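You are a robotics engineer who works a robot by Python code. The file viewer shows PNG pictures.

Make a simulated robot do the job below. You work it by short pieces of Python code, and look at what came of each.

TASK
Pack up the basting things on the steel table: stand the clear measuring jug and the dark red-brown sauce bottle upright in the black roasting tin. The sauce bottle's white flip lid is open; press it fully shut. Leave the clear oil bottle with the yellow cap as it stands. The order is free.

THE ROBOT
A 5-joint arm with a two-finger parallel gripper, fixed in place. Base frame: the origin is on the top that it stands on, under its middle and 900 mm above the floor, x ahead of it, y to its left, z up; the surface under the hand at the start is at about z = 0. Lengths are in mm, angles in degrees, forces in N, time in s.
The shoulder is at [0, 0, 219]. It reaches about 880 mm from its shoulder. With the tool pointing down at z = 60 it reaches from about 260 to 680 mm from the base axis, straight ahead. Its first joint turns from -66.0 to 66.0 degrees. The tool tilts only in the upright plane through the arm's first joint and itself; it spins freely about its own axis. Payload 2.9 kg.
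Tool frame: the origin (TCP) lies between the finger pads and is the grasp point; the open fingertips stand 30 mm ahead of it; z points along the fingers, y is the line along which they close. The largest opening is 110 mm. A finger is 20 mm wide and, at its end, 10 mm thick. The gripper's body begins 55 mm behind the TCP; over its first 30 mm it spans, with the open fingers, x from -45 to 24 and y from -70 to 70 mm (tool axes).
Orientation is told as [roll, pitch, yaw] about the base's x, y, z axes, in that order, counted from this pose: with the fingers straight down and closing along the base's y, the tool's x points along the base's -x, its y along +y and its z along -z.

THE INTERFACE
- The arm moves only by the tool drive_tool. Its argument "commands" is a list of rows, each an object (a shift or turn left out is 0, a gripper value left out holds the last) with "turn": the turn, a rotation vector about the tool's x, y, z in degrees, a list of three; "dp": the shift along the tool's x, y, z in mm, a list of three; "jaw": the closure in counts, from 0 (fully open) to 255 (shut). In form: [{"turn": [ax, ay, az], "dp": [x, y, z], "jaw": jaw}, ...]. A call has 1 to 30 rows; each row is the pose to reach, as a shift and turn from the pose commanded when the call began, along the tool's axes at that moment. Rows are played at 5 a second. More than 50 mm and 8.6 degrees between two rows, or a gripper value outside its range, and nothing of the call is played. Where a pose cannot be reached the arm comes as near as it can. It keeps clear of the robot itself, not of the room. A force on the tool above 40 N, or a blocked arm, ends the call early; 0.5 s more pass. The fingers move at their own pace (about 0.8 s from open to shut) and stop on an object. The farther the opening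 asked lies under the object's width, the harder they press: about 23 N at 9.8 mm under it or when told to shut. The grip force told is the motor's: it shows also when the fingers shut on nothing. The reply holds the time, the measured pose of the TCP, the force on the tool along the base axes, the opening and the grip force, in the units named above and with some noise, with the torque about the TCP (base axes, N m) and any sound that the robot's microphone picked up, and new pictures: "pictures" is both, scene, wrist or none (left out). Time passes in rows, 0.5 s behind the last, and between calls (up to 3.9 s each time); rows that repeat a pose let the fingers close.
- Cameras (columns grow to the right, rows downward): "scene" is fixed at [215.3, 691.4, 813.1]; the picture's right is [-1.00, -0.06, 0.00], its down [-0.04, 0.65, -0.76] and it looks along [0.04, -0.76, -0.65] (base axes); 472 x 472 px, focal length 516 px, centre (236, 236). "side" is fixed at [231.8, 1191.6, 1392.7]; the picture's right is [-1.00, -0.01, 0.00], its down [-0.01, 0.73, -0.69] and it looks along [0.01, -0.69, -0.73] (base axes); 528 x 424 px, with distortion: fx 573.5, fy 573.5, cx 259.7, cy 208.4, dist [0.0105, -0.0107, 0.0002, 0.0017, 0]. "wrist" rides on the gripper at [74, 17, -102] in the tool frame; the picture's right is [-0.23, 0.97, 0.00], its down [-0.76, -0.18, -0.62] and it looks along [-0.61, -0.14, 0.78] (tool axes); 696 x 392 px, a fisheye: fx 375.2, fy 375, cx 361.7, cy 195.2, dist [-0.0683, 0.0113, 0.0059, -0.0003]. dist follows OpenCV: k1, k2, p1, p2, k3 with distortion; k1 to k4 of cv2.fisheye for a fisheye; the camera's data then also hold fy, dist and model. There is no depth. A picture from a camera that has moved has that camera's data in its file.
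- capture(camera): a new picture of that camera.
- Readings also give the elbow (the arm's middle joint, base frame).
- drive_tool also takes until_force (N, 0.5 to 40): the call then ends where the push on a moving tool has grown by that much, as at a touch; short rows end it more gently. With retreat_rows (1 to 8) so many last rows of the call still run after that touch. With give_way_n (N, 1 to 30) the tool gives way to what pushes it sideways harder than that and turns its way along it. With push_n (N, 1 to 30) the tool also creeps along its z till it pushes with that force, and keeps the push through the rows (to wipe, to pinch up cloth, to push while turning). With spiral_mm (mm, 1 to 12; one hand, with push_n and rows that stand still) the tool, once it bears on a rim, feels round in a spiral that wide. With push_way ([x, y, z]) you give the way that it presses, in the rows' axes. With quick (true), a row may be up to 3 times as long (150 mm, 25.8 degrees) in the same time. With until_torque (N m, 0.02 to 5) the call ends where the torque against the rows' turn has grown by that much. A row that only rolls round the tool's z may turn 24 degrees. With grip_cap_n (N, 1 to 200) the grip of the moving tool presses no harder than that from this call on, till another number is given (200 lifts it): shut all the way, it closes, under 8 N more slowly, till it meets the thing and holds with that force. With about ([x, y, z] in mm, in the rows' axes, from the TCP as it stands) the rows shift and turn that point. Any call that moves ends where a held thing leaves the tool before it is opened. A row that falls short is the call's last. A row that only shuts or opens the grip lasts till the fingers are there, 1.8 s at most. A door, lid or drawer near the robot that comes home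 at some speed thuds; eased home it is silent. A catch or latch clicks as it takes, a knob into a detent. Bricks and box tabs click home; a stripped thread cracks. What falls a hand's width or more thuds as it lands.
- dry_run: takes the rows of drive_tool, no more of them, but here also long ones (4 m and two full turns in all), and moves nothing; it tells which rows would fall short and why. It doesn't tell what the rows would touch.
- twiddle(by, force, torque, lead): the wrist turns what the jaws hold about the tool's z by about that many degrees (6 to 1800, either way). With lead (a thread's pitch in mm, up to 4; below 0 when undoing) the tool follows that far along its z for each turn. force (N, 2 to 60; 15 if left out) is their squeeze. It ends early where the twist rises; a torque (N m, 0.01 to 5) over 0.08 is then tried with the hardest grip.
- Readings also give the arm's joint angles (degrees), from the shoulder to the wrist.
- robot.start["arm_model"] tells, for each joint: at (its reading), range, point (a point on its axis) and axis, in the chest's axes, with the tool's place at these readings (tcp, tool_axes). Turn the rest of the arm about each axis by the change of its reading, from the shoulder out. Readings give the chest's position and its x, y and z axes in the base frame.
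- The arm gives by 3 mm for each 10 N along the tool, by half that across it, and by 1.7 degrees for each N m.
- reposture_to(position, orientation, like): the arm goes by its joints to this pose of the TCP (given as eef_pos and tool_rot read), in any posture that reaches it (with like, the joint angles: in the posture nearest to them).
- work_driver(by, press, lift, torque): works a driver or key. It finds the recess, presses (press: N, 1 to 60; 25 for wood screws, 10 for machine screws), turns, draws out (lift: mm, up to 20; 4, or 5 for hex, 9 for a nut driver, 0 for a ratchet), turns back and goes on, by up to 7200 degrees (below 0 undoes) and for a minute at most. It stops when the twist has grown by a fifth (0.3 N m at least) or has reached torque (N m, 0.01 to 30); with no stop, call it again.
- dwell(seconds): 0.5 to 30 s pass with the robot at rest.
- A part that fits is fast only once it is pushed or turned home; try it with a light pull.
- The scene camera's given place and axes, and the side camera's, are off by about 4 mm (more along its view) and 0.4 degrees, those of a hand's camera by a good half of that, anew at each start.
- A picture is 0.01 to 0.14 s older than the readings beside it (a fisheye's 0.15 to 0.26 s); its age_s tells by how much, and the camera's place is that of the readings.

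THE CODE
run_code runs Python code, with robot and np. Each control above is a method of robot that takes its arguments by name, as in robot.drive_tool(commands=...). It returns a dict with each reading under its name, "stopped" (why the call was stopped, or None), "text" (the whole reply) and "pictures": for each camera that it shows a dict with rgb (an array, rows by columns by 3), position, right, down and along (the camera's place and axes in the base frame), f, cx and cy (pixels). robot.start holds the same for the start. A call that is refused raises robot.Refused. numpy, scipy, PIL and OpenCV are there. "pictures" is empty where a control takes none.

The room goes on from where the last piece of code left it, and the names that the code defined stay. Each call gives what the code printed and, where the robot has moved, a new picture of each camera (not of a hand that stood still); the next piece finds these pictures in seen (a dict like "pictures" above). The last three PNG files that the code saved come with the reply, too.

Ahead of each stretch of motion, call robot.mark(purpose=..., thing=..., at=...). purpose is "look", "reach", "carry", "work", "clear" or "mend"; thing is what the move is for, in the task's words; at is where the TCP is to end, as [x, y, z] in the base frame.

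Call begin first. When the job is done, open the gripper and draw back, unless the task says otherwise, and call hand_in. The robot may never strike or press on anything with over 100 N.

Request:
begin()

```text
The code runs in /workdir/runs/start0.
time: 0.0
eef_pos: [366.0, 9.3, 455.5]
tool_rot: [0.0, 0.0, 0.0]
contact_force: [-0.6, -0.5, -0.4]
ft_torque: [0.0, 0.03, -0.01]
grip_width: 110.2
grip_force: 0.0
joint angles: [-1.6, 1.8, 0.0, 76.3, 0.0, 101.9, 1.6]
elbow: [39.0, -0.6, 555.1]
chest position: [-0.5, 0.4, 219.2]
chest axes: [[1.0, 0.0, 0.0], [0.0, 1.0, 0.0], [0.0, 0.0, 1.0]]
at 0 s; pictures: scene, wrist, side
```

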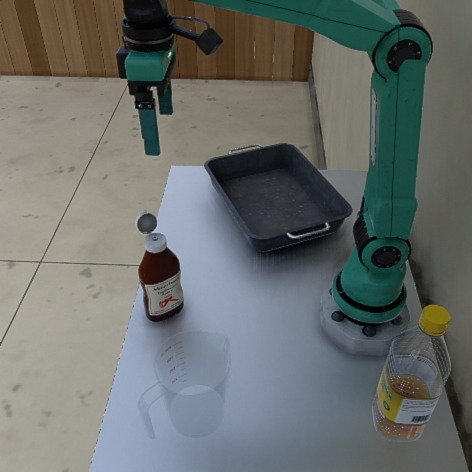

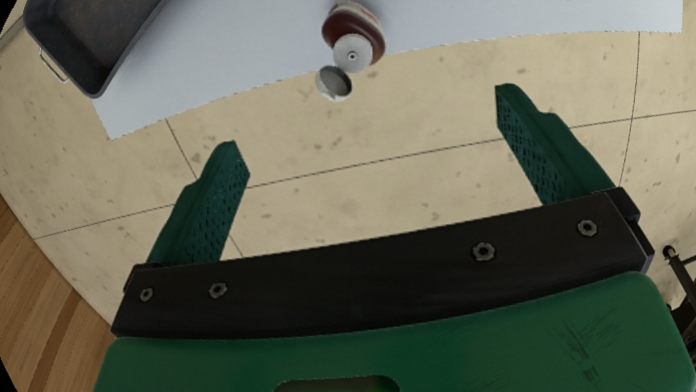

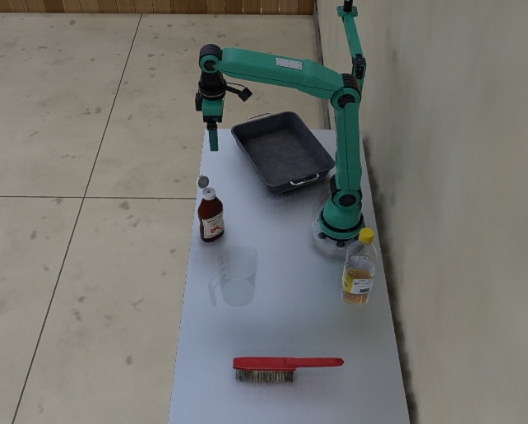

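```python
import numpy as np, cv2
from PIL import Image
S=robot.start
print(S.keys())
print(S['arm_model'])
for k,p in S['pictures'].items():
    print(k,{a:(b if a!='rgb' else b.shape) for a,b in p.items()})
def crop(p,box,s,name):
    im=Image.fromarray(np.asarray(p['rgb']).astype(np.uint8)).crop(box)
    im=im.resize((int(im.width*s),int(im.height*s)),Image.BICUBIC); im.save(name)
P=S['pictures']
crop(P['scene'],(110,190,240,330),7,'a.png')
crop(P['scene'],(120,310,250,450),7,'b.png')
crop(P['wrist'],(280,0,420,120),7,'c.png')
```

```text
dict_keys(['stopped', 'text', 'time', 'eef_pos', 'tool_rot', 'contact_force', 'ft_torque', 'grip_width', 'grip_force', 'joint angles', 'elbow', 'chest position', 'chest axes', 'pictures', 'arm_model'])
{'at': [-1.63, 1.78, 0.0, 76.34, 0.0, 101.89, 1.63], 'range': [[-64.0, 64.0], [-84.0, 118.0], [0.0, 0.0], [2.0, 147.0], [0.0, 0.0], [-107.0, 124.0], [-172.0, 172.0]], 'point': [[0.0, 0.0, -119.0], [0.0, 0.0, 0.0], [3.2, 0.1, 102.0], [39.6, 1.1, 338.9], [140.0, 4.0, 389.8], [366.2, 10.4, 437.4], [366.2, 10.4, 371.4]], 'axis': [[0.0, 0.0, -1.0], [-0.0284, 0.9996, 0.0], [0.0, 0.0, 0.0], [-0.0284, 0.9996, 0.0], [0.0, 0.0, 0.0], [-0.0284, 0.9996, 0.0], [0.0, 0.0, -1.0]], 'slides': [False, False, False, False, False, False, False], 'tcp': [366.2, 10.4, 236.4], 'tool_axes': [[-1.0, 0.0001, 0.0], [0.0001, 1.0, 0.0], [0.0, 0.0, -1.0]]}
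scene {'position': array([215.3, 691.4, 813.1]), 'right': array([-0.9984, -0.0568,  0.    ]), 'down': array([-0.037 ,  0.6515, -0.7577]), 'along': array([ 0.043 , -0.7565, -0.6526]), 'f': 515.9, 'cx': 236.0, 'cy': 236.0, 'age_s': 0.041, 'rgb': (472, 472, 3)}
wrist {'position': array([291.1,  27.3, 557.9]), 'right': array([ 2.277e-01,  9.737e-01, -8.000e-04]), 'down': array([ 0.7624, -0.1777,  0.6222]), 'along': array([ 0.6057, -0.1422, -0.7829]), 'f': 375.2, 'cx': 361.7, 'cy': 195.2, 'fy': 375.0, 'dist': array([-0.0683,  0.0113,  0.0059, -0.0003]), 'model': 'fisheye', 'age_s': 0.22, 'rgb': (392, 696, 3)}
side {'position': array([ 231.8, 1191.6, 1392.7]), 'right': array([-0.9999, -0.0126,  0.    ]), 'down': array([-0.0091,  0.7265, -0.6871]), 'along': array([ 0.0086, -0.6871, -0.7265]), 'f': 573.5, 'cx': 259.7, 'cy': 208.4, 'fy': 573.5, 'dist': array([ 0.0105, -0.0107,  0.0002,  0.0017,  0.    ]), 'model': 'radial', 'age_s': 0.046, 'rgb': (424, 528, 3)}
at 0 s; pictures: a.png, b.png, c.png
```

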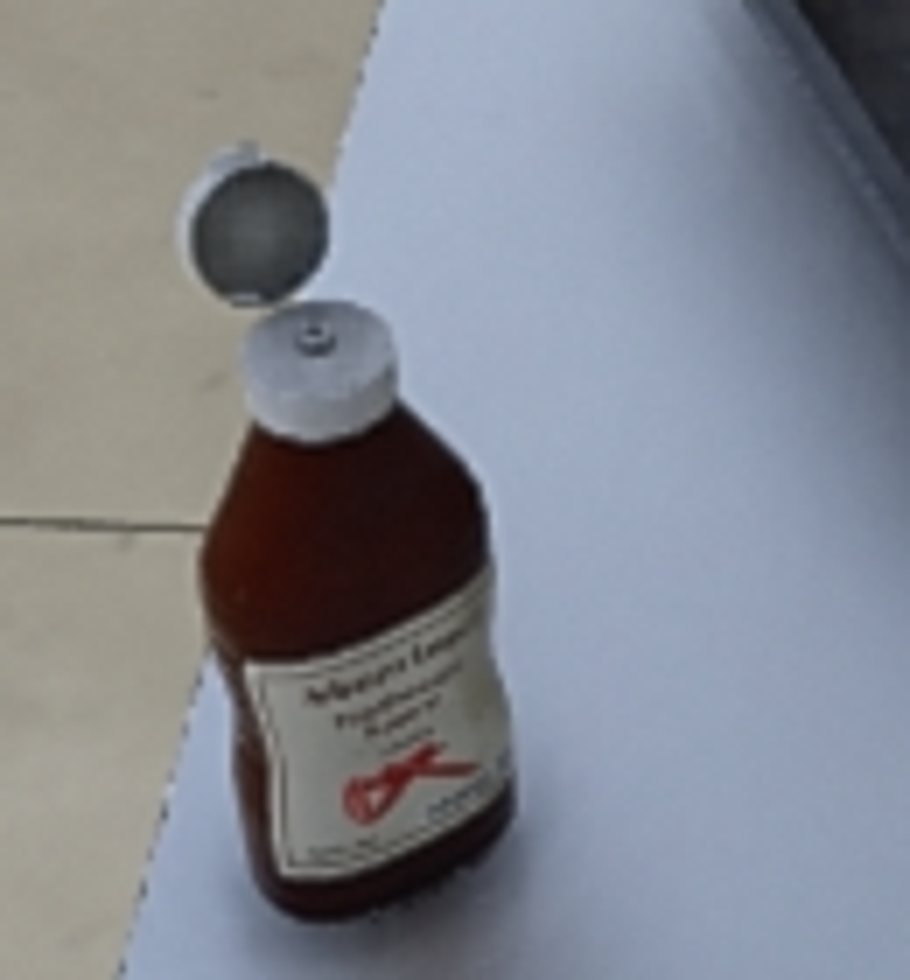

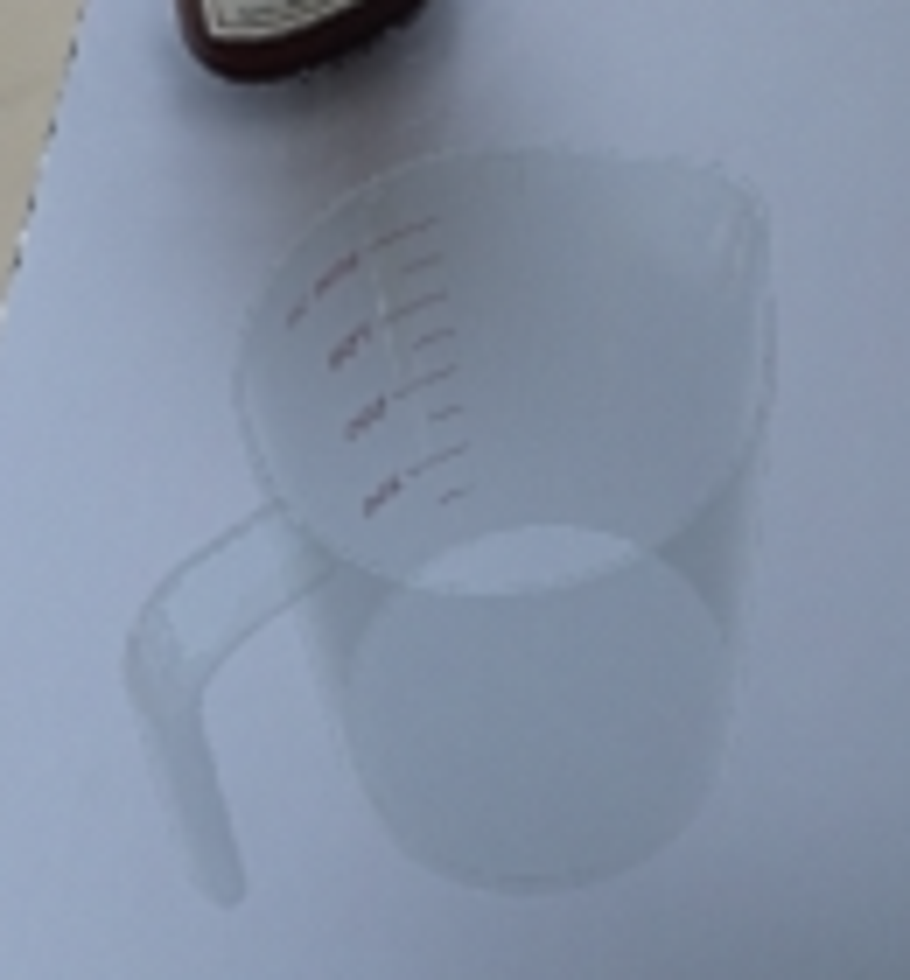

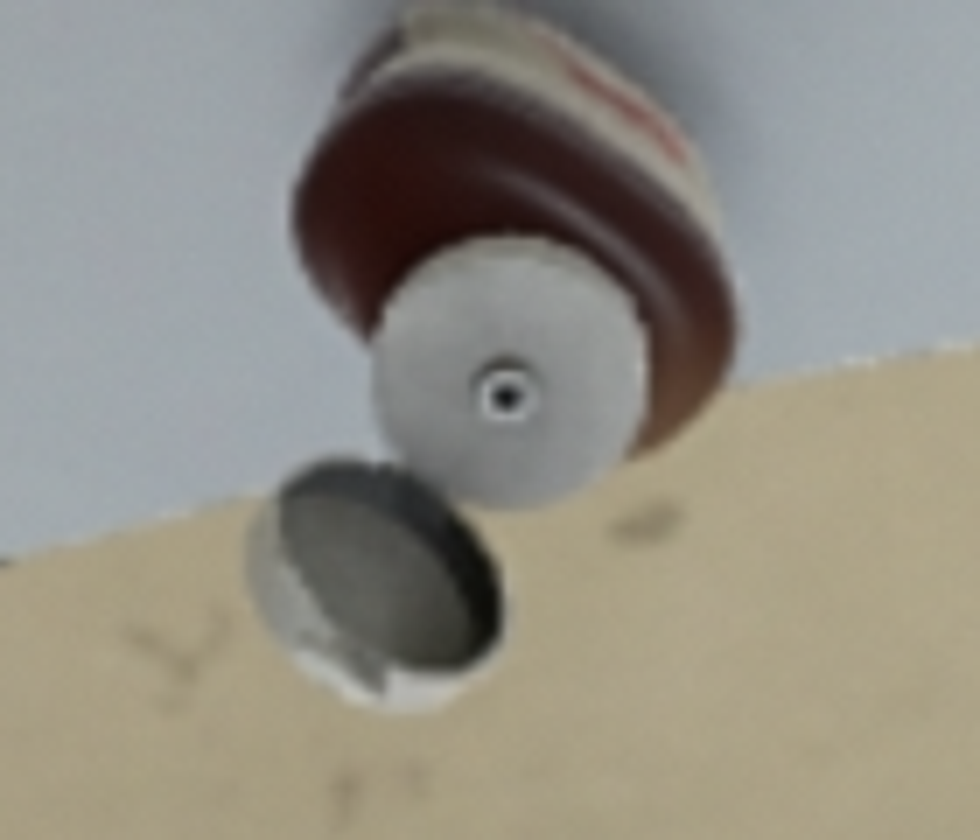

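```python
def avg(cam,n=8):
    ps=[robot.capture(camera=cam)['pictures'][cam] for i in range(n)]
    p=dict(ps[-1]); p['rgb']=np.mean([np.asarray(q['rgb'],float) for q in ps],0)
    for k in ['position','right','down','along']:
        p[k]=np.mean([q[k] for q in ps],0)
    return p
A={c:avg(c) for c in ['scene','side','wrist']}
def Kof(p): return np.array([[p['f'],0,p['cx']],[0,p.get('fy',p['f']),p['cy']],[0,0,1.]])
def Rof(p): return np.array([p['right'],p['down'],p['along']])
def ray(p,u,v):
    pt=np.array([[[u,v]]],float)
    if p.get('model')=='fisheye': x=cv2.fisheye.undistortPoints(pt,Kof(p),np.array(p['dist']))[0,0]
    elif 'dist' in p: x=cv2.undistortPoints(pt,Kof(p),np.array(p['dist']))[0,0]
    else: x=[(u-p['cx'])/p['f'],(v-p['cy'])/p['f']]
    d=Rof(p).T@np.array([x[0],x[1],1]); return np.array(p['position'],float),d/np.linalg.norm(d)
def proj(p,X):
    X=np.atleast_2d(np.array(X,float)); c=(X-p['position'])@Rof(p).T
    if p.get('model')=='fisheye': return cv2.fisheye.projectPoints(c[None],np.zeros(3),np.zeros(3),Kof(p),np.array(p['dist']))[0][0]
    return cv2.projectPoints(c,np.zeros(3),np.zeros(3),Kof(p),np.array(p.get('dist',np.zeros(5))))[0][:,0]
def onz(p,u,v,z):
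    o,d=ray(p,u,v); return o+d*(z-o[2])/d[2]
def tri(obs):
    M=np.zeros((3,3));b=np.zeros(3);rs=[ray(*o) for o in obs]
    for o,d in rs:
        Q=np.eye(3)-np.outer(d,d);M+=Q;b+=Q@o
    X=np.linalg.solve(M,b)
    return X,[round(float(np.linalg.norm(np.cross(X-o,d))),1) for o,d in rs]
def crop(p,box,s,name,lines=(),gain=None):
    a=np.asarray(p['rgb'],np.float32)[box[1]:box[3],box[0]:box[2]]
    if gain=='auto':
        lo,hi=np.percentile(a,[1,99]); a=(a-lo)/(hi-lo)*255
    elif gain is not None: a=255*(a/255)**gain
    a=cv2.resize(a,None,fx=s,fy=s,interpolation=cv2.INTER_CUBIC)
    a=np.ascontiguousarray(np.clip(a,0,255).astype(np.uint8))
    cols=[(255,0,0),(0,255,0),(0,120,255),(255,255,0),(255,0,255),(0,255,255)]
    for i,L in enumerate(lines):
        q=(proj(p,L)-box[:2])*s
        for x in q: cv2.circle(a,(int(round(x[0])),int(round(x[1]))),1 if len(q)>5 else 3,cols[i%6],-1)
    Image.fromarray(a).save(name)
np.set_printoptions(precision=1,suppress=True)
crop(A['side'],(180,165,280,315),7,'a.png')
crop(A['side'],(220,100,350,205),8,'b.png',gain=0.7)
crop(A['scene'],(195,130,365,265),6,'c.png',gain=0.7)
print(tri([(A['scene'],110+315/7,190+333/7),(A['wrist'],280+507/7,397/7)]))
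print(A['wrist']['position'])
```

```text
(array([399.6,  -7.1, 198.8]), [2.8, 2.8])
[291.1  27.3 557.9]
at 0 s; pictures: a.png, b.png, c.png
```

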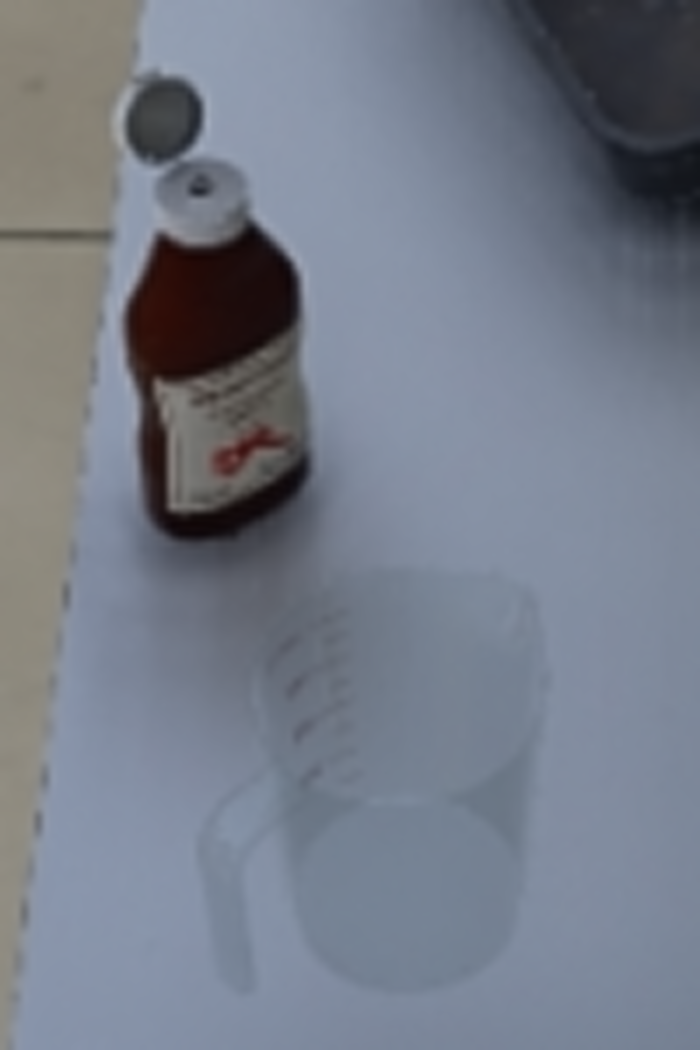

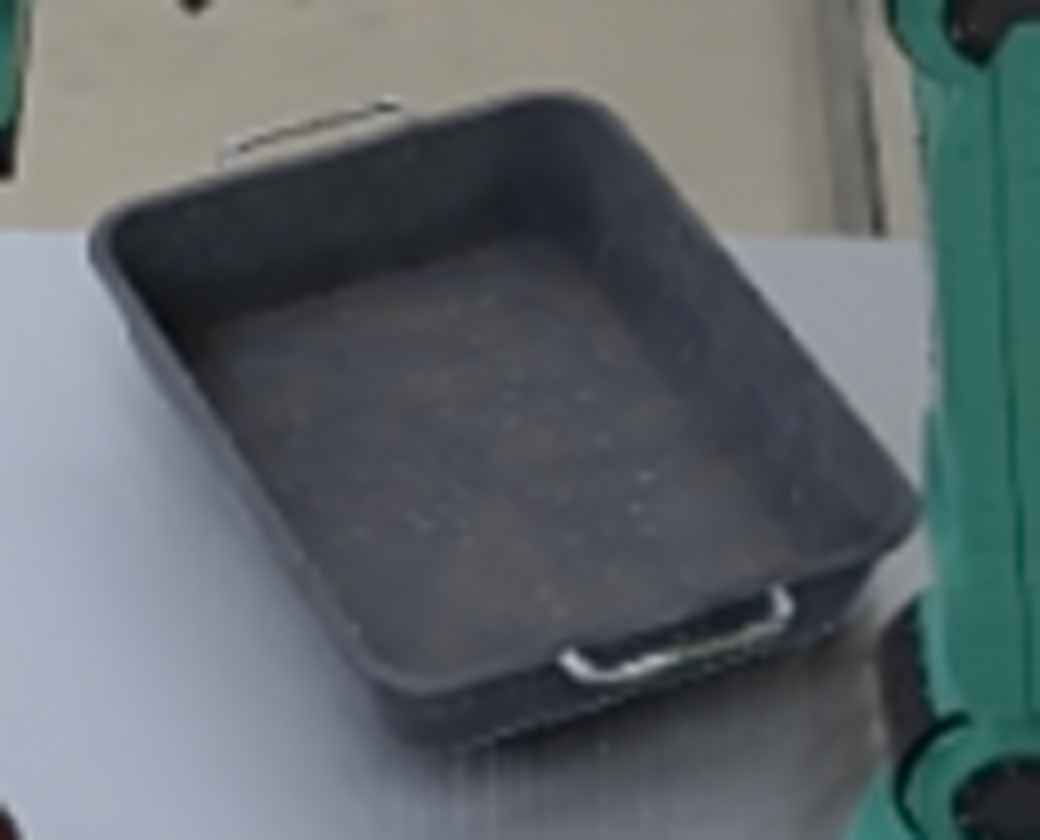

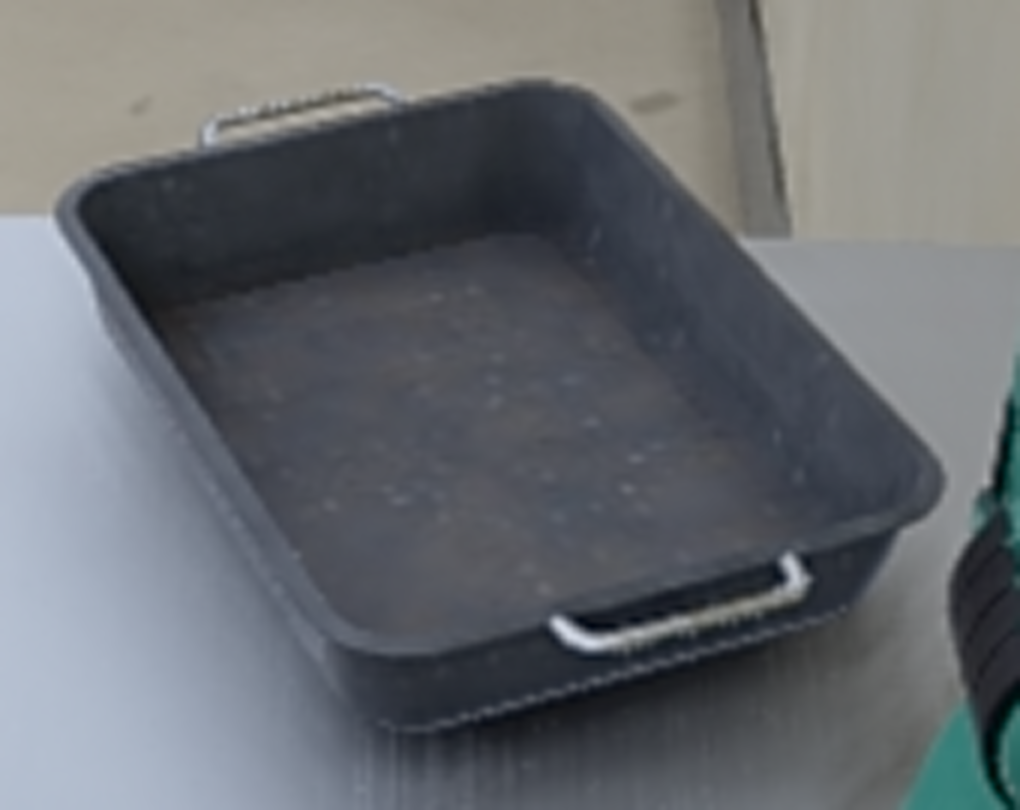

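```python
sc,sd,wr=A['scene'],A['side'],A['wrist']
print('nozzle',tri([(sc,110+315/7,190+333/7),(wr,280+507/7,397/7),(sd,180+200/7,165+181/7)]))
print('nozzle',tri([(sc,110+315/7,190+333/7),(sd,180+200/7,165+181/7)]))
print('nozzle',tri([(wr,280+507/7,397/7),(sd,180+200/7,165+181/7)]))
s1=lambda u,v:(sc,195+u/6,130+v/6)
s2=lambda u,v:(sd,220+u/8,100+v/8)
for n,a,b in [('h1',(558,625),(567,657)),('h2',(790,560),(778,592)),('speck',(637,458),(645,476)),('speck',(628,490),(637,512)),('speck',(397,498),(424,523)),('speck',(570,379),(583,396)),('h3',(210,130),(228,150))]:
    print(n,tri([s1(*a),s2(*b)]), onz(*s1(*a),3),onz(*s2(*b),3))
for z in (65,75,85):
  print(z)
  for a,b in [((65,190),(98,225)),((570,80),(580,90)),((950,495),(928,520)),((360,660),(400,697))]:
    print(onz(*s1(*a),z),onz(*s2(*b),z))
print('floor')
for a in [(165,312),(530,232),(780,535),(395,732),(850,610)]: print(onz(*s1(*a),2))
for b in [(205,325),(545,230),(790,560),(425,748),(835,632)]: print(onz(*s2(*b),2))
print('jug bottom', onz(sc,110+540/7,310+710/7,2),onz(sd,180+410/7,165+895/7,2))
print('table', onz(sc,171,166,0),onz(sd,204,129,0),onz(wr,110,139,0))
crop(sc,(120,320,250,450),7,'a.png',gain='auto')
crop(wr,(0,0,240,160),4,'b.png',gain=0.7)
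crop(sc,(100,0,240,170),6,'c.png',gain=0.7)
```

```text
nozzle (array([398.9,  -6.9, 199.1]), [3.4, 2.3, 1.2])
nozzle (array([394.7,  19. , 223.5]), [0.9, 0.9])
nozzle (array([397.3,  -7.2, 198.3]), [0.5, 0.5])
h1 (array([ 148.1, -174.4,   76.6]), [2.1, 2.1]) [ 143.6 -261.6    3. ] [ 141.2 -250.2    3. ]
h2 (array([  58.5, -223.4,   69.9]), [3.2, 3.2]) [  47.2 -308.4    3. ] [  47.  -292.6    3. ]
speck (array([ 107.3, -349.5,   21. ]), [2.8, 2.8]) [ 107.6 -374.2    3. ] [ 102.9 -368.7    3. ]
speck (array([ 112.8, -315.1,   30.5]), [3.1, 3.1]) [ 112.3 -351.6    3. ] [ 107.4 -344.4    3. ]
speck (array([ 207.1, -297.5,   37.3]), [3.2, 3.2]) [ 210.  -340.6    3. ] [ 203.2 -335.9    3. ]
speck (array([ 134.4, -395.5,   27.7]), [3.1, 3.1]) [ 135.  -430.3    3. ] [ 129.5 -423.7    3. ]
h3 (array([ 296.7, -500.3,   83.2]), [2.5, 2.5]) [ 308.2 -629.8    3. ] [ 298.2 -605.1    3. ]
65
[ 362.2 -474.7   65. ] [ 353.5 -468.6   65. ]
[ 135.8 -582.4   65. ] [ 129.6 -572.8   65. ]
[  -5.4 -275.8   65. ] [ -11.5 -272.3   65. ]
[ 222.1 -164.7   65. ] [ 214.7 -161.2   65. ]
75
[ 360.2 -459.1   75. ] [ 352.6 -456.1   75. ]
[ 136.9 -565.4   75. ] [ 130.4 -559.5   75. ]
[  -2.5 -262.9   75. ] [  -9.7 -261.3   75. ]
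[ 222.  -153.3   75. ] [ 214.9 -151.    75. ]
85
[ 358.3 -443.5   85. ] [ 351.7 -443.6   85. ]
[ 138.  -548.4   85. ] [ 131.1 -546.2   85. ]
[   0.5 -249.9   85. ] [  -7.8 -250.2   85. ]
[ 221.9 -141.8   85. ] [ 215.  -140.8   85. ]
floor
[ 318.6 -473.3    2. ]
[ 151.2 -549.     2. ]
[  49.9 -326.     2. ]
[ 207.9 -195.2    2. ]
[  25.1 -278.9    2. ]
[ 305.6 -473.5    2. ]
[ 144.4 -546.1    2. ]
[  40.4 -314.6    2. ]
[ 203.2 -194.4    2. ]
[  23.4 -268.4    2. ]
jug bottom [326.7 219.5   2. ] [306.  217.6   2. ]
table [ 472.4 -547.6    0. ] [ 467.9 -543.3    0. ] [ 460.2 -546.6    0. ]
at 0 s; pictures: a.png, b.png, c.png
```

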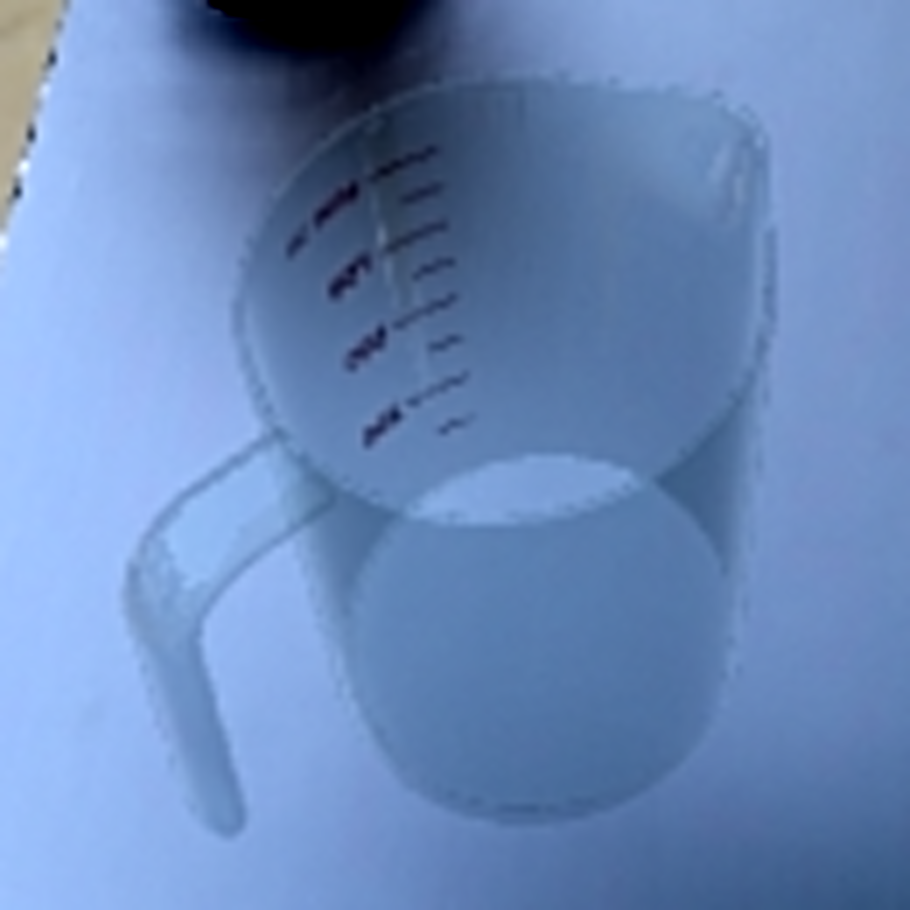

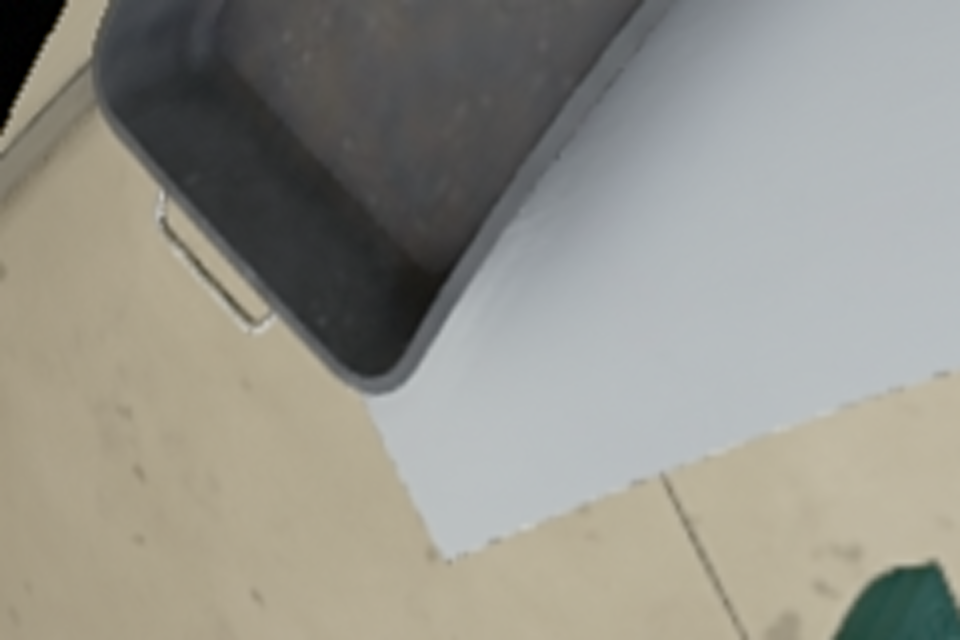

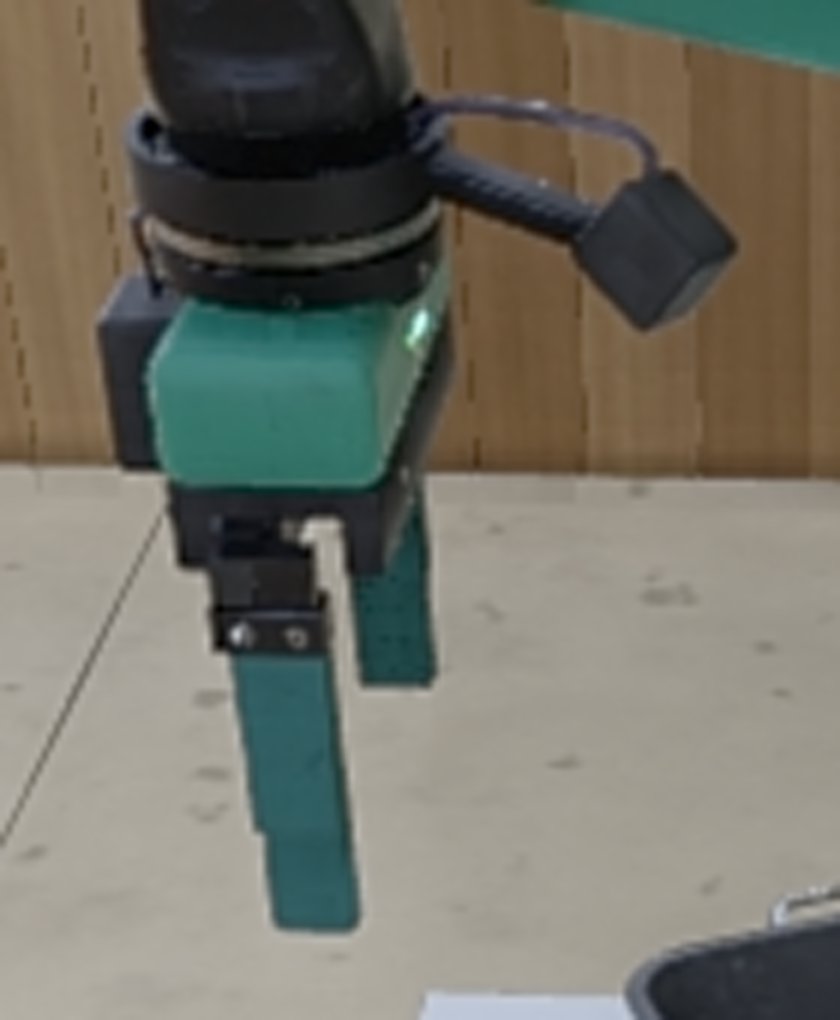

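```python
from scipy.optimize import least_squares
from scipy.spatial.transform import Rotation as Rt
def circ(c,r,n=60,u=(1,0,0),v=(0,1,0)):
    t=np.linspace(0,2*np.pi,n,endpoint=False); return np.array(c)+r*(np.outer(np.cos(t),u)+np.outer(np.sin(t),v))
j1=lambda u,v:(sc,120+u/7,320+v/7)
j2=lambda u,v:(sd,180+u/7,165+v/7)
def fitc(pts):
    pts=np.array(pts)[:,:2]
    r=least_squares(lambda x:np.linalg.norm(pts-x[:2],axis=1)-x[2],[*pts.mean(0),40]);return r.x,np.abs(r.fun).max()
rim1=[(236,310),(260,215),(320,140),(400,95),(480,78),(775,310),(752,395),(660,480),(560,517),(480,525),(400,513),(330,480),(260,400)]
bot1=[(350,630),(375,555),(450,480),(560,453),(650,480),(720,565),(715,700),(640,790),(530,818),(430,795),(370,720)]
rim2=[(254,690),(275,625),(330,583),(548,680),(520,755),(460,793),(400,803),(335,793),(275,750)]
bot2=[(298,895),(330,828),(410,797),(490,825),(522,890),(490,962),(410,992),(330,962)]
print(fitc([onz(*j1(*a),2) for a in bot1]),fitc([onz(*j2(*a),2) for a in bot2]))
for z in (120,130,140,150): print(z,fitc([onz(*j1(*a),z) for a in rim1]),fitc([onz(*j2(*a),z) for a in rim2]))
print('spout',onz(*j1(748,118),138),onz(*j2(527,588),138))
print('handle',onz(*j1(305,462),130),onz(*j1(165,575),130),onz(*j2(218,845),130),tri([j1(228,832),j2(243,992)]))
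T=np.array([366,9.8,455.5])
tips=[T+[dx,dy,-30] for dx in(-10,10) for dy in(-65,-55,55,65)]
crop(sc,(130,90,190,170),12,'a.png',[tips[:4],tips[4:]],gain=0.7)
crop(sd,(190,100,240,160),14,'b.png',[tips[:4],tips[4:]],gain=0.7)
crop(wr,(160,40,600,220),3,'c.png',[tips[:4],tips[4:]],gain=0.7)
```

```text
(array([309.2, 215.5,  48.5]), np.float64(1.4555186549567338)) (array([305.8, 216.3,  48. ]), np.float64(1.3386467877827357))
120 (array([313.1, 198.8,  62.2]), np.float64(1.1220371290908062)) (array([307.1, 197.6,  59.5]), np.float64(0.6452721550082998))
130 (array([311.6, 205.9,  61.3]), np.float64(1.1058484530825936)) (array([306.5, 205.4,  59. ]), np.float64(0.6402020497639924))
140 (array([310.2, 213. ,  60.5]), np.float64(1.0896597770464496)) (array([305.9, 213.2,  58.6]), np.float64(0.635131945808979))
150 (array([308.8, 220.1,  59.6]), np.float64(1.0734711007933342)) (array([305.3, 221. ,  58.1]), np.float64(0.6300618423234141))
spout [260.4 161.8 138. ] [257.1 162.8 138. ]
handle [350.2 253.9 130. ] [375.3 282.6 130. ] [373.7 285.  130. ] (array([368.7, 294.3,  44.2]), [0.3, 0.3])
at 0 s; pictures: a.png, b.png, c.png
```

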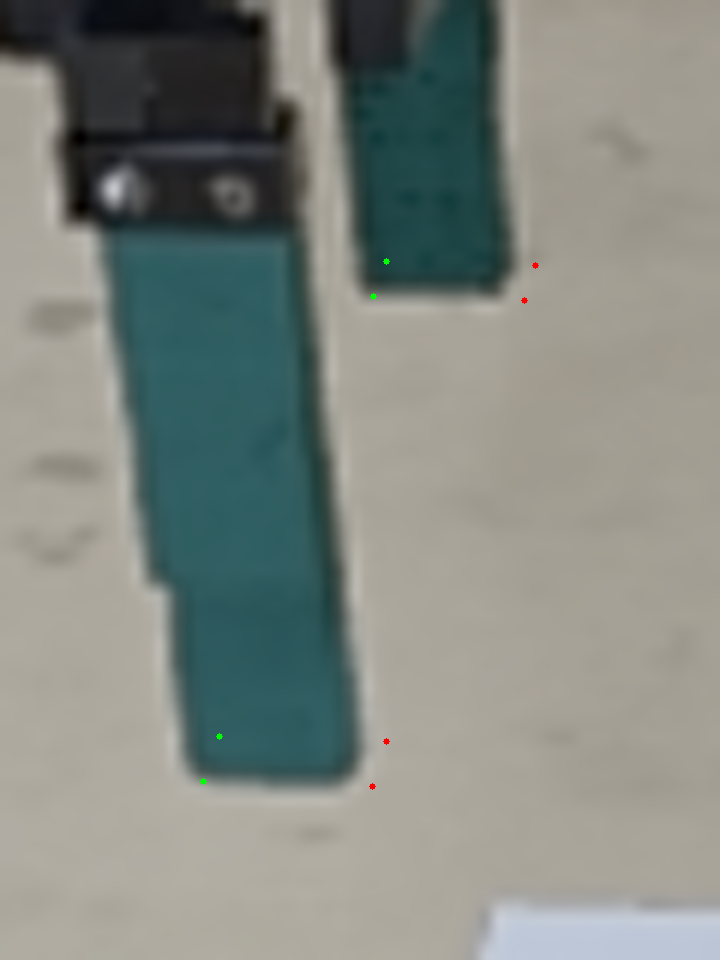

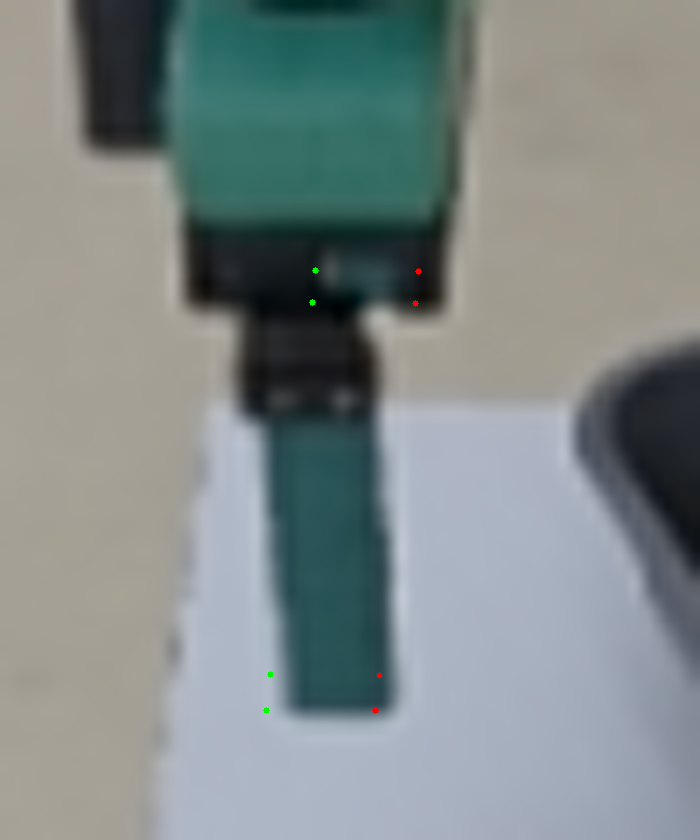

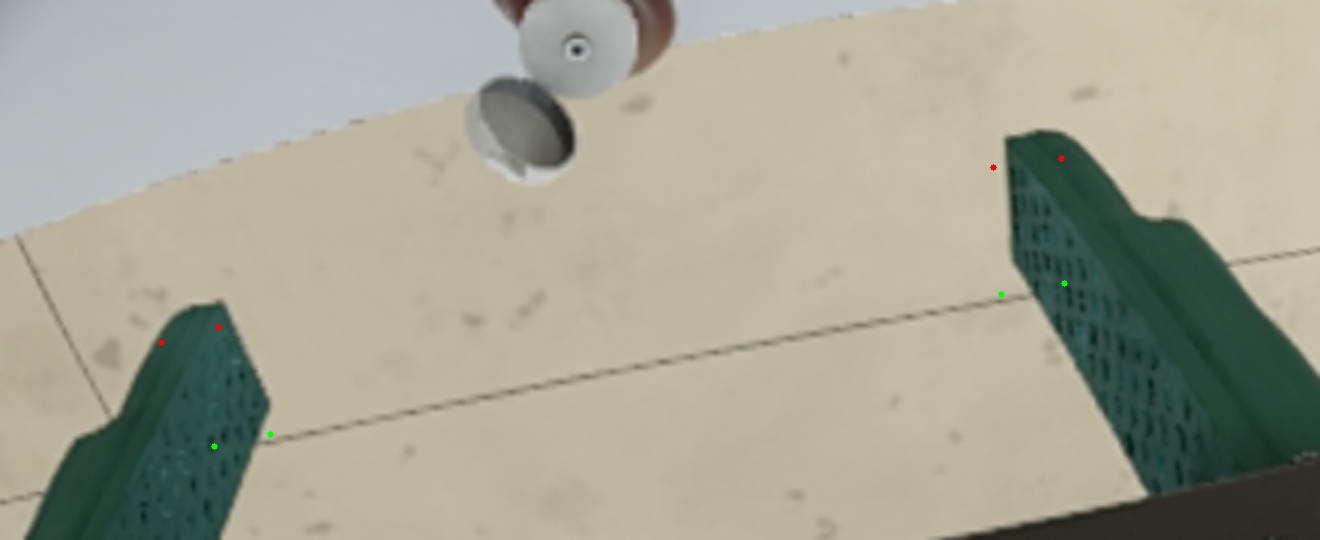

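```python
R0=np.diag([-1.,1,-1])
def Rtool(rpy): return Rt.from_euler('xyz',rpy,degrees=True).as_matrix()@R0
def adj(p,x):
    q=dict(p);R=Rof(p)
    q['position']=np.array(p['position'])+R.T@x[:3]
    R2=Rt.from_rotvec(np.radians(x[3:6])).as_matrix()@R
    q['right'],q['down'],q['along']=R2; return q
T=np.array([365.8,9.9,455.6])
w1=lambda u,v:(160+u/3,40+v/3)
known=[('wrist',w1(223,301),T+[-10,-55,-30]),('wrist',w1(270,405),T+[10,-55,-30]),('wrist',w1(1005,138),T+[-10,55,-30]),('wrist',w1(1012,262),T+[10,55,-30]),
('scene',(130+274/12,90+781/12),T+[0,64,-29.5]),('scene',(130+438/12,90+295/12),T+[0,-55,-30]),('side',(190+342/14,100+714/14),T+[0,64,-29.5])]
free=[({'scene':(110+315/7,190+333/7),'wrist':(280+507/7,397/7),'side':(180+200/7,165+181/7)},None),
({'scene':(100+425/6,992/6),'side':(190+210/14,100+402/14),'wrist':(445/4,562/4)},0),
({'scene':s1(637,458)[1:],'side':s2(645,476)[1:]},3),
({'scene':s1(397,498)[1:],'side':s2(424,523)[1:]},3),
({'scene':s1(558,625)[1:],'side':s2(567,657)[1:]},None),
({'scene':s1(213,127)[1:],'side':s2(232,148)[1:],'wrist':(254/4,329/4)},None),
({'scene':s1(378,90)[1:],'side':s2(392,100)[1:],'wrist':(160/4,220/4)},None),
({'scene':tuple(proj(sc,[309.2,215.5,2])[0]),'side':tuple(proj(sd,[305.8,216.3,2])[0])},2)]
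cams=['scene','side','wrist']
X0=[tri([(A[c],*uv) for c,uv in f.items()])[0] for f,z in free]
def res(x):
    C={c:adj(A[c],x[6*i:6*i+6]) for i,c in enumerate(cams)};r=[]
    for i,c in enumerate(cams):
        s=np.array([3,3,5,.3,.3,.3])*(0.6 if c=='wrist' else 1); r+=list(x[6*i:6*i+6]/s)
    for c,uv,X in known: r+=list((proj(C[c],X)[0]-uv)/(1.5 if c=='wrist' else .6))
    for k,(f,z) in enumerate(free):
        X=x[18+3*k:21+3*k]
        for c,uv in f.items(): r+=list((proj(C[c],X)[0]-uv)/.6)
        if z is not None: r.append((X[2]-z)/1.5)
    return np.array(r)
sol=least_squares(res,np.r_[np.zeros(18),np.ravel(X0)])
CAL={c:sol.x[6*i:6*i+6] for i,c in enumerate(cams)}
print(CAL,sol.cost);print(sol.x[18:].reshape(-1,3))
B={c:adj(A[c],CAL[c]) for c in cams}
crop(B['scene'],(128,202,178,262),16,'a.png')
crop(B['wrist'],(305,20,395,110),11,'b.png')
crop(B['side'],(190,170,225,205),24,'c.png')
```

```text
{'scene': array([ 0.4, -1.6,  2.5,  0.1, -0. , -0.1]), 'side': array([-0.3, -0.1, -0.7, -0.1,  0.1,  0.1]), 'wrist': array([-0.8,  3.4,  1.9,  0.1,  0.1,  0. ])} 5.559239464353554
[[ 401.3   -9.6  198.2]
 [ 469.8 -549.8   -0. ]
 [ 106.7 -372.9    3. ]
 [ 208.2 -339.7    3. ]
 [ 148.2 -191.4   62.5]
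 [ 299.4 -540.1   58.3]
 [ 223.5 -563.1   67.3]
 [ 308.6  214.2    2. ]]
at 0 s; pictures: a.png, b.png, c.png
```

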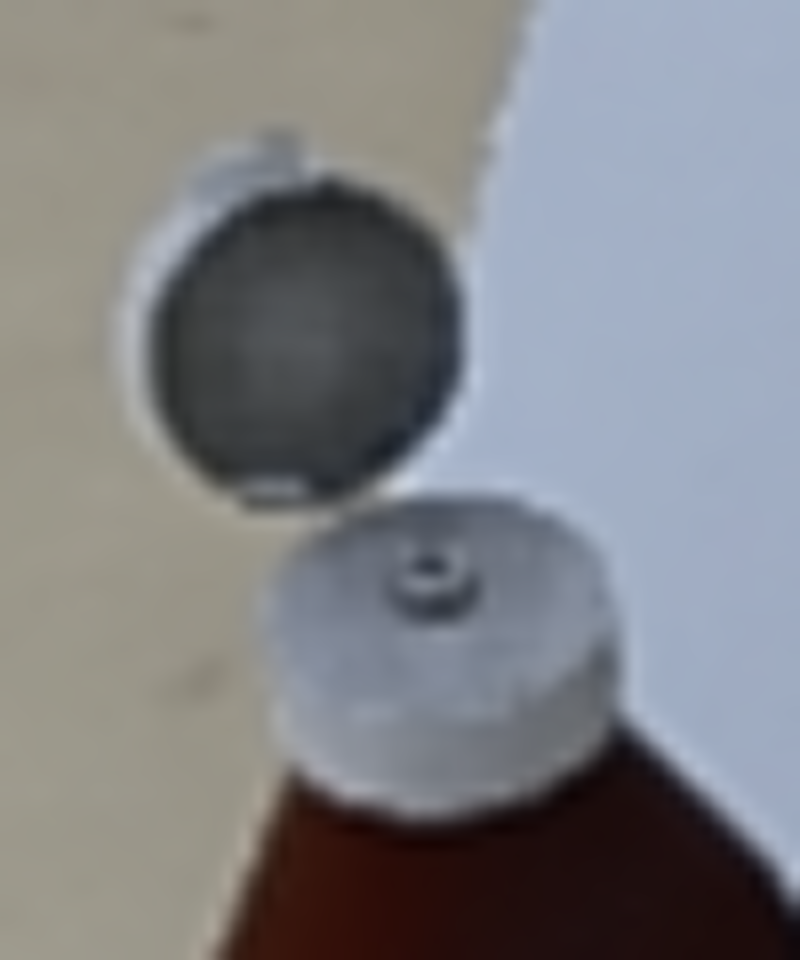

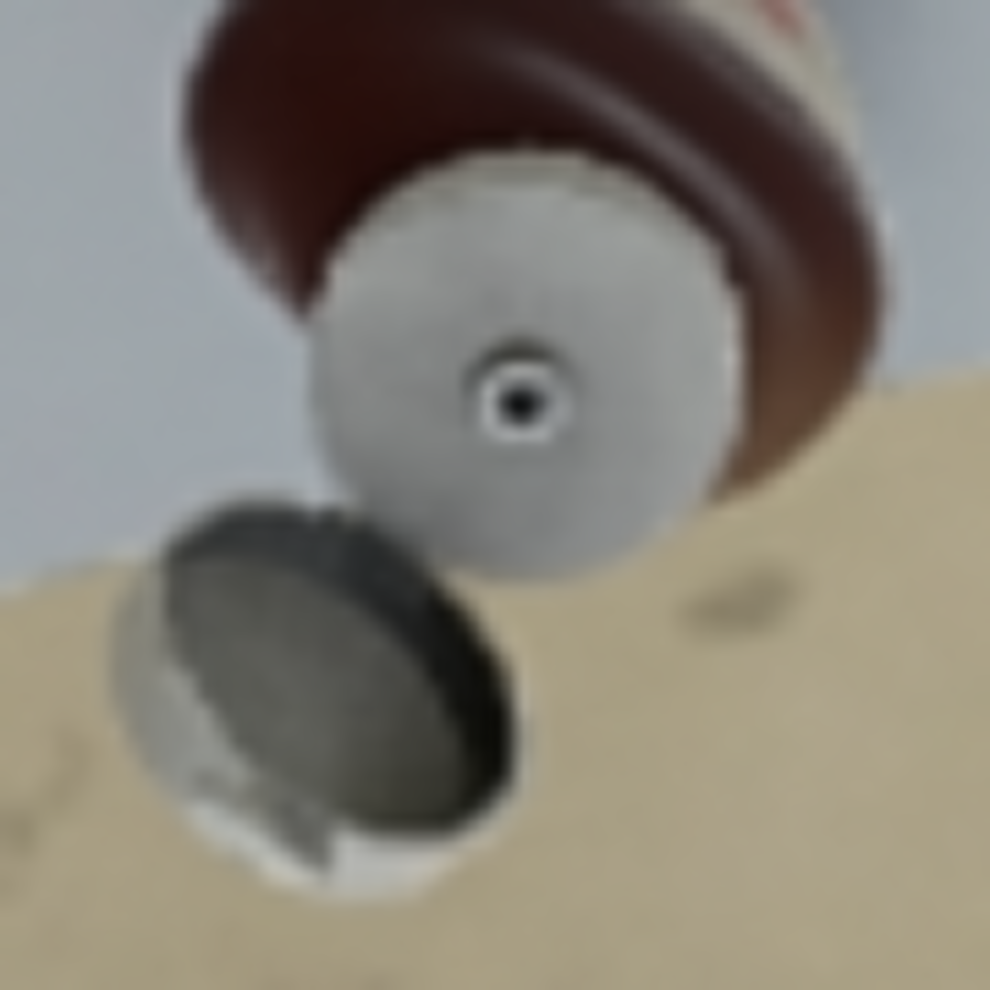

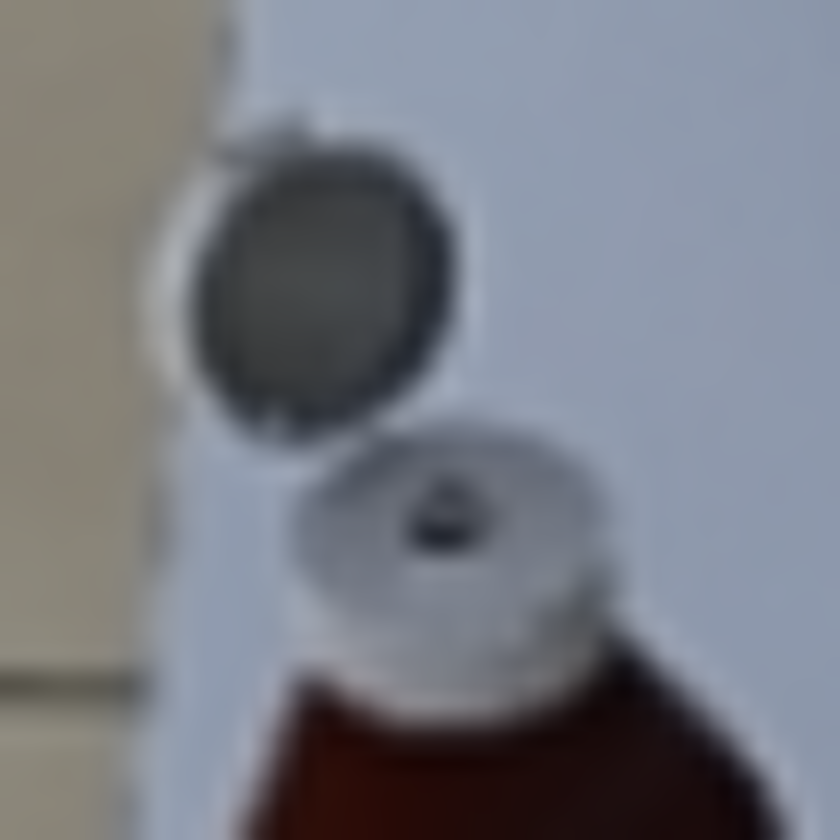

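```python
a=lambda u,v:(B['scene'],128+u/16,202+v/16)
b=lambda u,v:(B['wrist'],305+u/11,20+v/11)
c=lambda u,v:(B['side'],190+u/24,170+v/24)
obs=[a(*p) for p in [(150,360),(175,270),(240,205),(320,180),(410,210),(462,300),(450,400),(390,470),(300,512),(215,490),(165,430)]]
obs+=[b(*p) for p in [(160,590),(190,525),(260,500),(360,520),(460,595),(515,720),(495,805),(420,838),(320,812),(230,740),(180,670)]]
obs+=[c(*p) for p in [(192,310),(225,205),(290,155),(370,143),(435,190),(457,270),(425,365),(360,425),(290,443),(220,400)]]
def frame(az,ang):
    h=np.array([np.cos(np.radians(az)),np.sin(np.radians(az)),0]) # centre -> hinge
    Z=np.array([0,0,1.]);t=np.radians(ang)
    e=-h*np.cos(t)+Z*np.sin(t); n=Z*np.cos(t)+h*np.sin(t); return h,e,n,np.cross(Z,h)
def rs(x):
    h,e,n,w=frame(x[4],x[5]);r=[]
    C=circ(x[:3],x[3],720,e,w)
    cache={}
    for p,u,v in obs:
        if id(p) not in cache: cache[id(p)]=proj(p,C).astype(np.float64)
        q=cache[id(p)];i=np.argmin(np.linalg.norm(q-[u,v],axis=1));t=q[(i+1)%720]-q[i-1];t/=np.linalg.norm(t)
        d=np.array([u,v])-q[i];r.append(t[0]*d[1]-t[1]*d[0])
    return r
s=least_squares(rs,[415,-35,212,17,-55,120]);print(s.x,s.cost)
h,e,n,w=frame(*s.x[4:]);print('rim low',s.x[:3]-e*19,'rim top',s.x[:3]+e*19)
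print('nozzle',tri([a(430,567),b(521,402),c(445,497)]))
for z in(192,194,196):
  print(z,fitc([onz(*b(*p),z) for p in [(312,385),(335,480),(530,582),(650,555),(720,480),(745,380),(520,185)]]),fitc([onz(*a(*p),z) for p in [(265,620),(300,545),(450,492),(560,515),(610,600),(540,688),(420,715),(310,690)]]))
print('tab',tri([a(292,128),b(330,878),c(303,118)]),tri([a(185,180),b(192,775),c(215,155)]))
crop(B['scene'],(125,200,200,335),8,'a.png',[circ(s.x[:3],19,60,e,w),circ(s.x[:3]+9*n,19,60,e,w),circ([401.3,-9.6,194],19),circ([401.3,-9.6,178],19),[[401.3,-9.6,z] for z in range(0,200,10)]],gain=.6)
crop(B['wrist'],(305,0,395,110),9,'b.png',[circ(s.x[:3],19,60,e,w),circ(s.x[:3]+9*n,19,60,e,w),circ([401.3,-9.6,194],19),circ([401.3,-9.6,120],1,60,h*26,w*42)],gain=.7)
```

```text
[416.9 -29.2 214.2  19.  -52.1 110.1] 0.871062142473945
rim low [412.9 -24.  196.4] rim top [421.  -34.3 232.1]
nozzle (array([401.3,  -9.6, 198.7]), [0.3, 0.5, 0.5])
192 (array([401.6,  -9.2,  20. ]), np.float64(0.3336468516359794)) (array([401.5, -10.9,  19.6]), np.float64(0.3181809646847107))
194 (array([401. ,  -9. ,  19.9]), np.float64(0.33182642657387973)) (array([400.9,  -8.6,  19.5]), np.float64(0.3171556023184827))
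196 (array([400.4,  -8.8,  19.8]), np.float64(0.33000600118084833)) (array([400.3,  -6.4,  19.4]), np.float64(0.3161302448713208))
tab (array([418.6, -29.2, 246.4]), [3.2, 4.8, 1.9]) (array([428.7, -44.6, 222.9]), [5.1, 7.5, 2.5])
at 0 s; pictures: a.png, b.png
```

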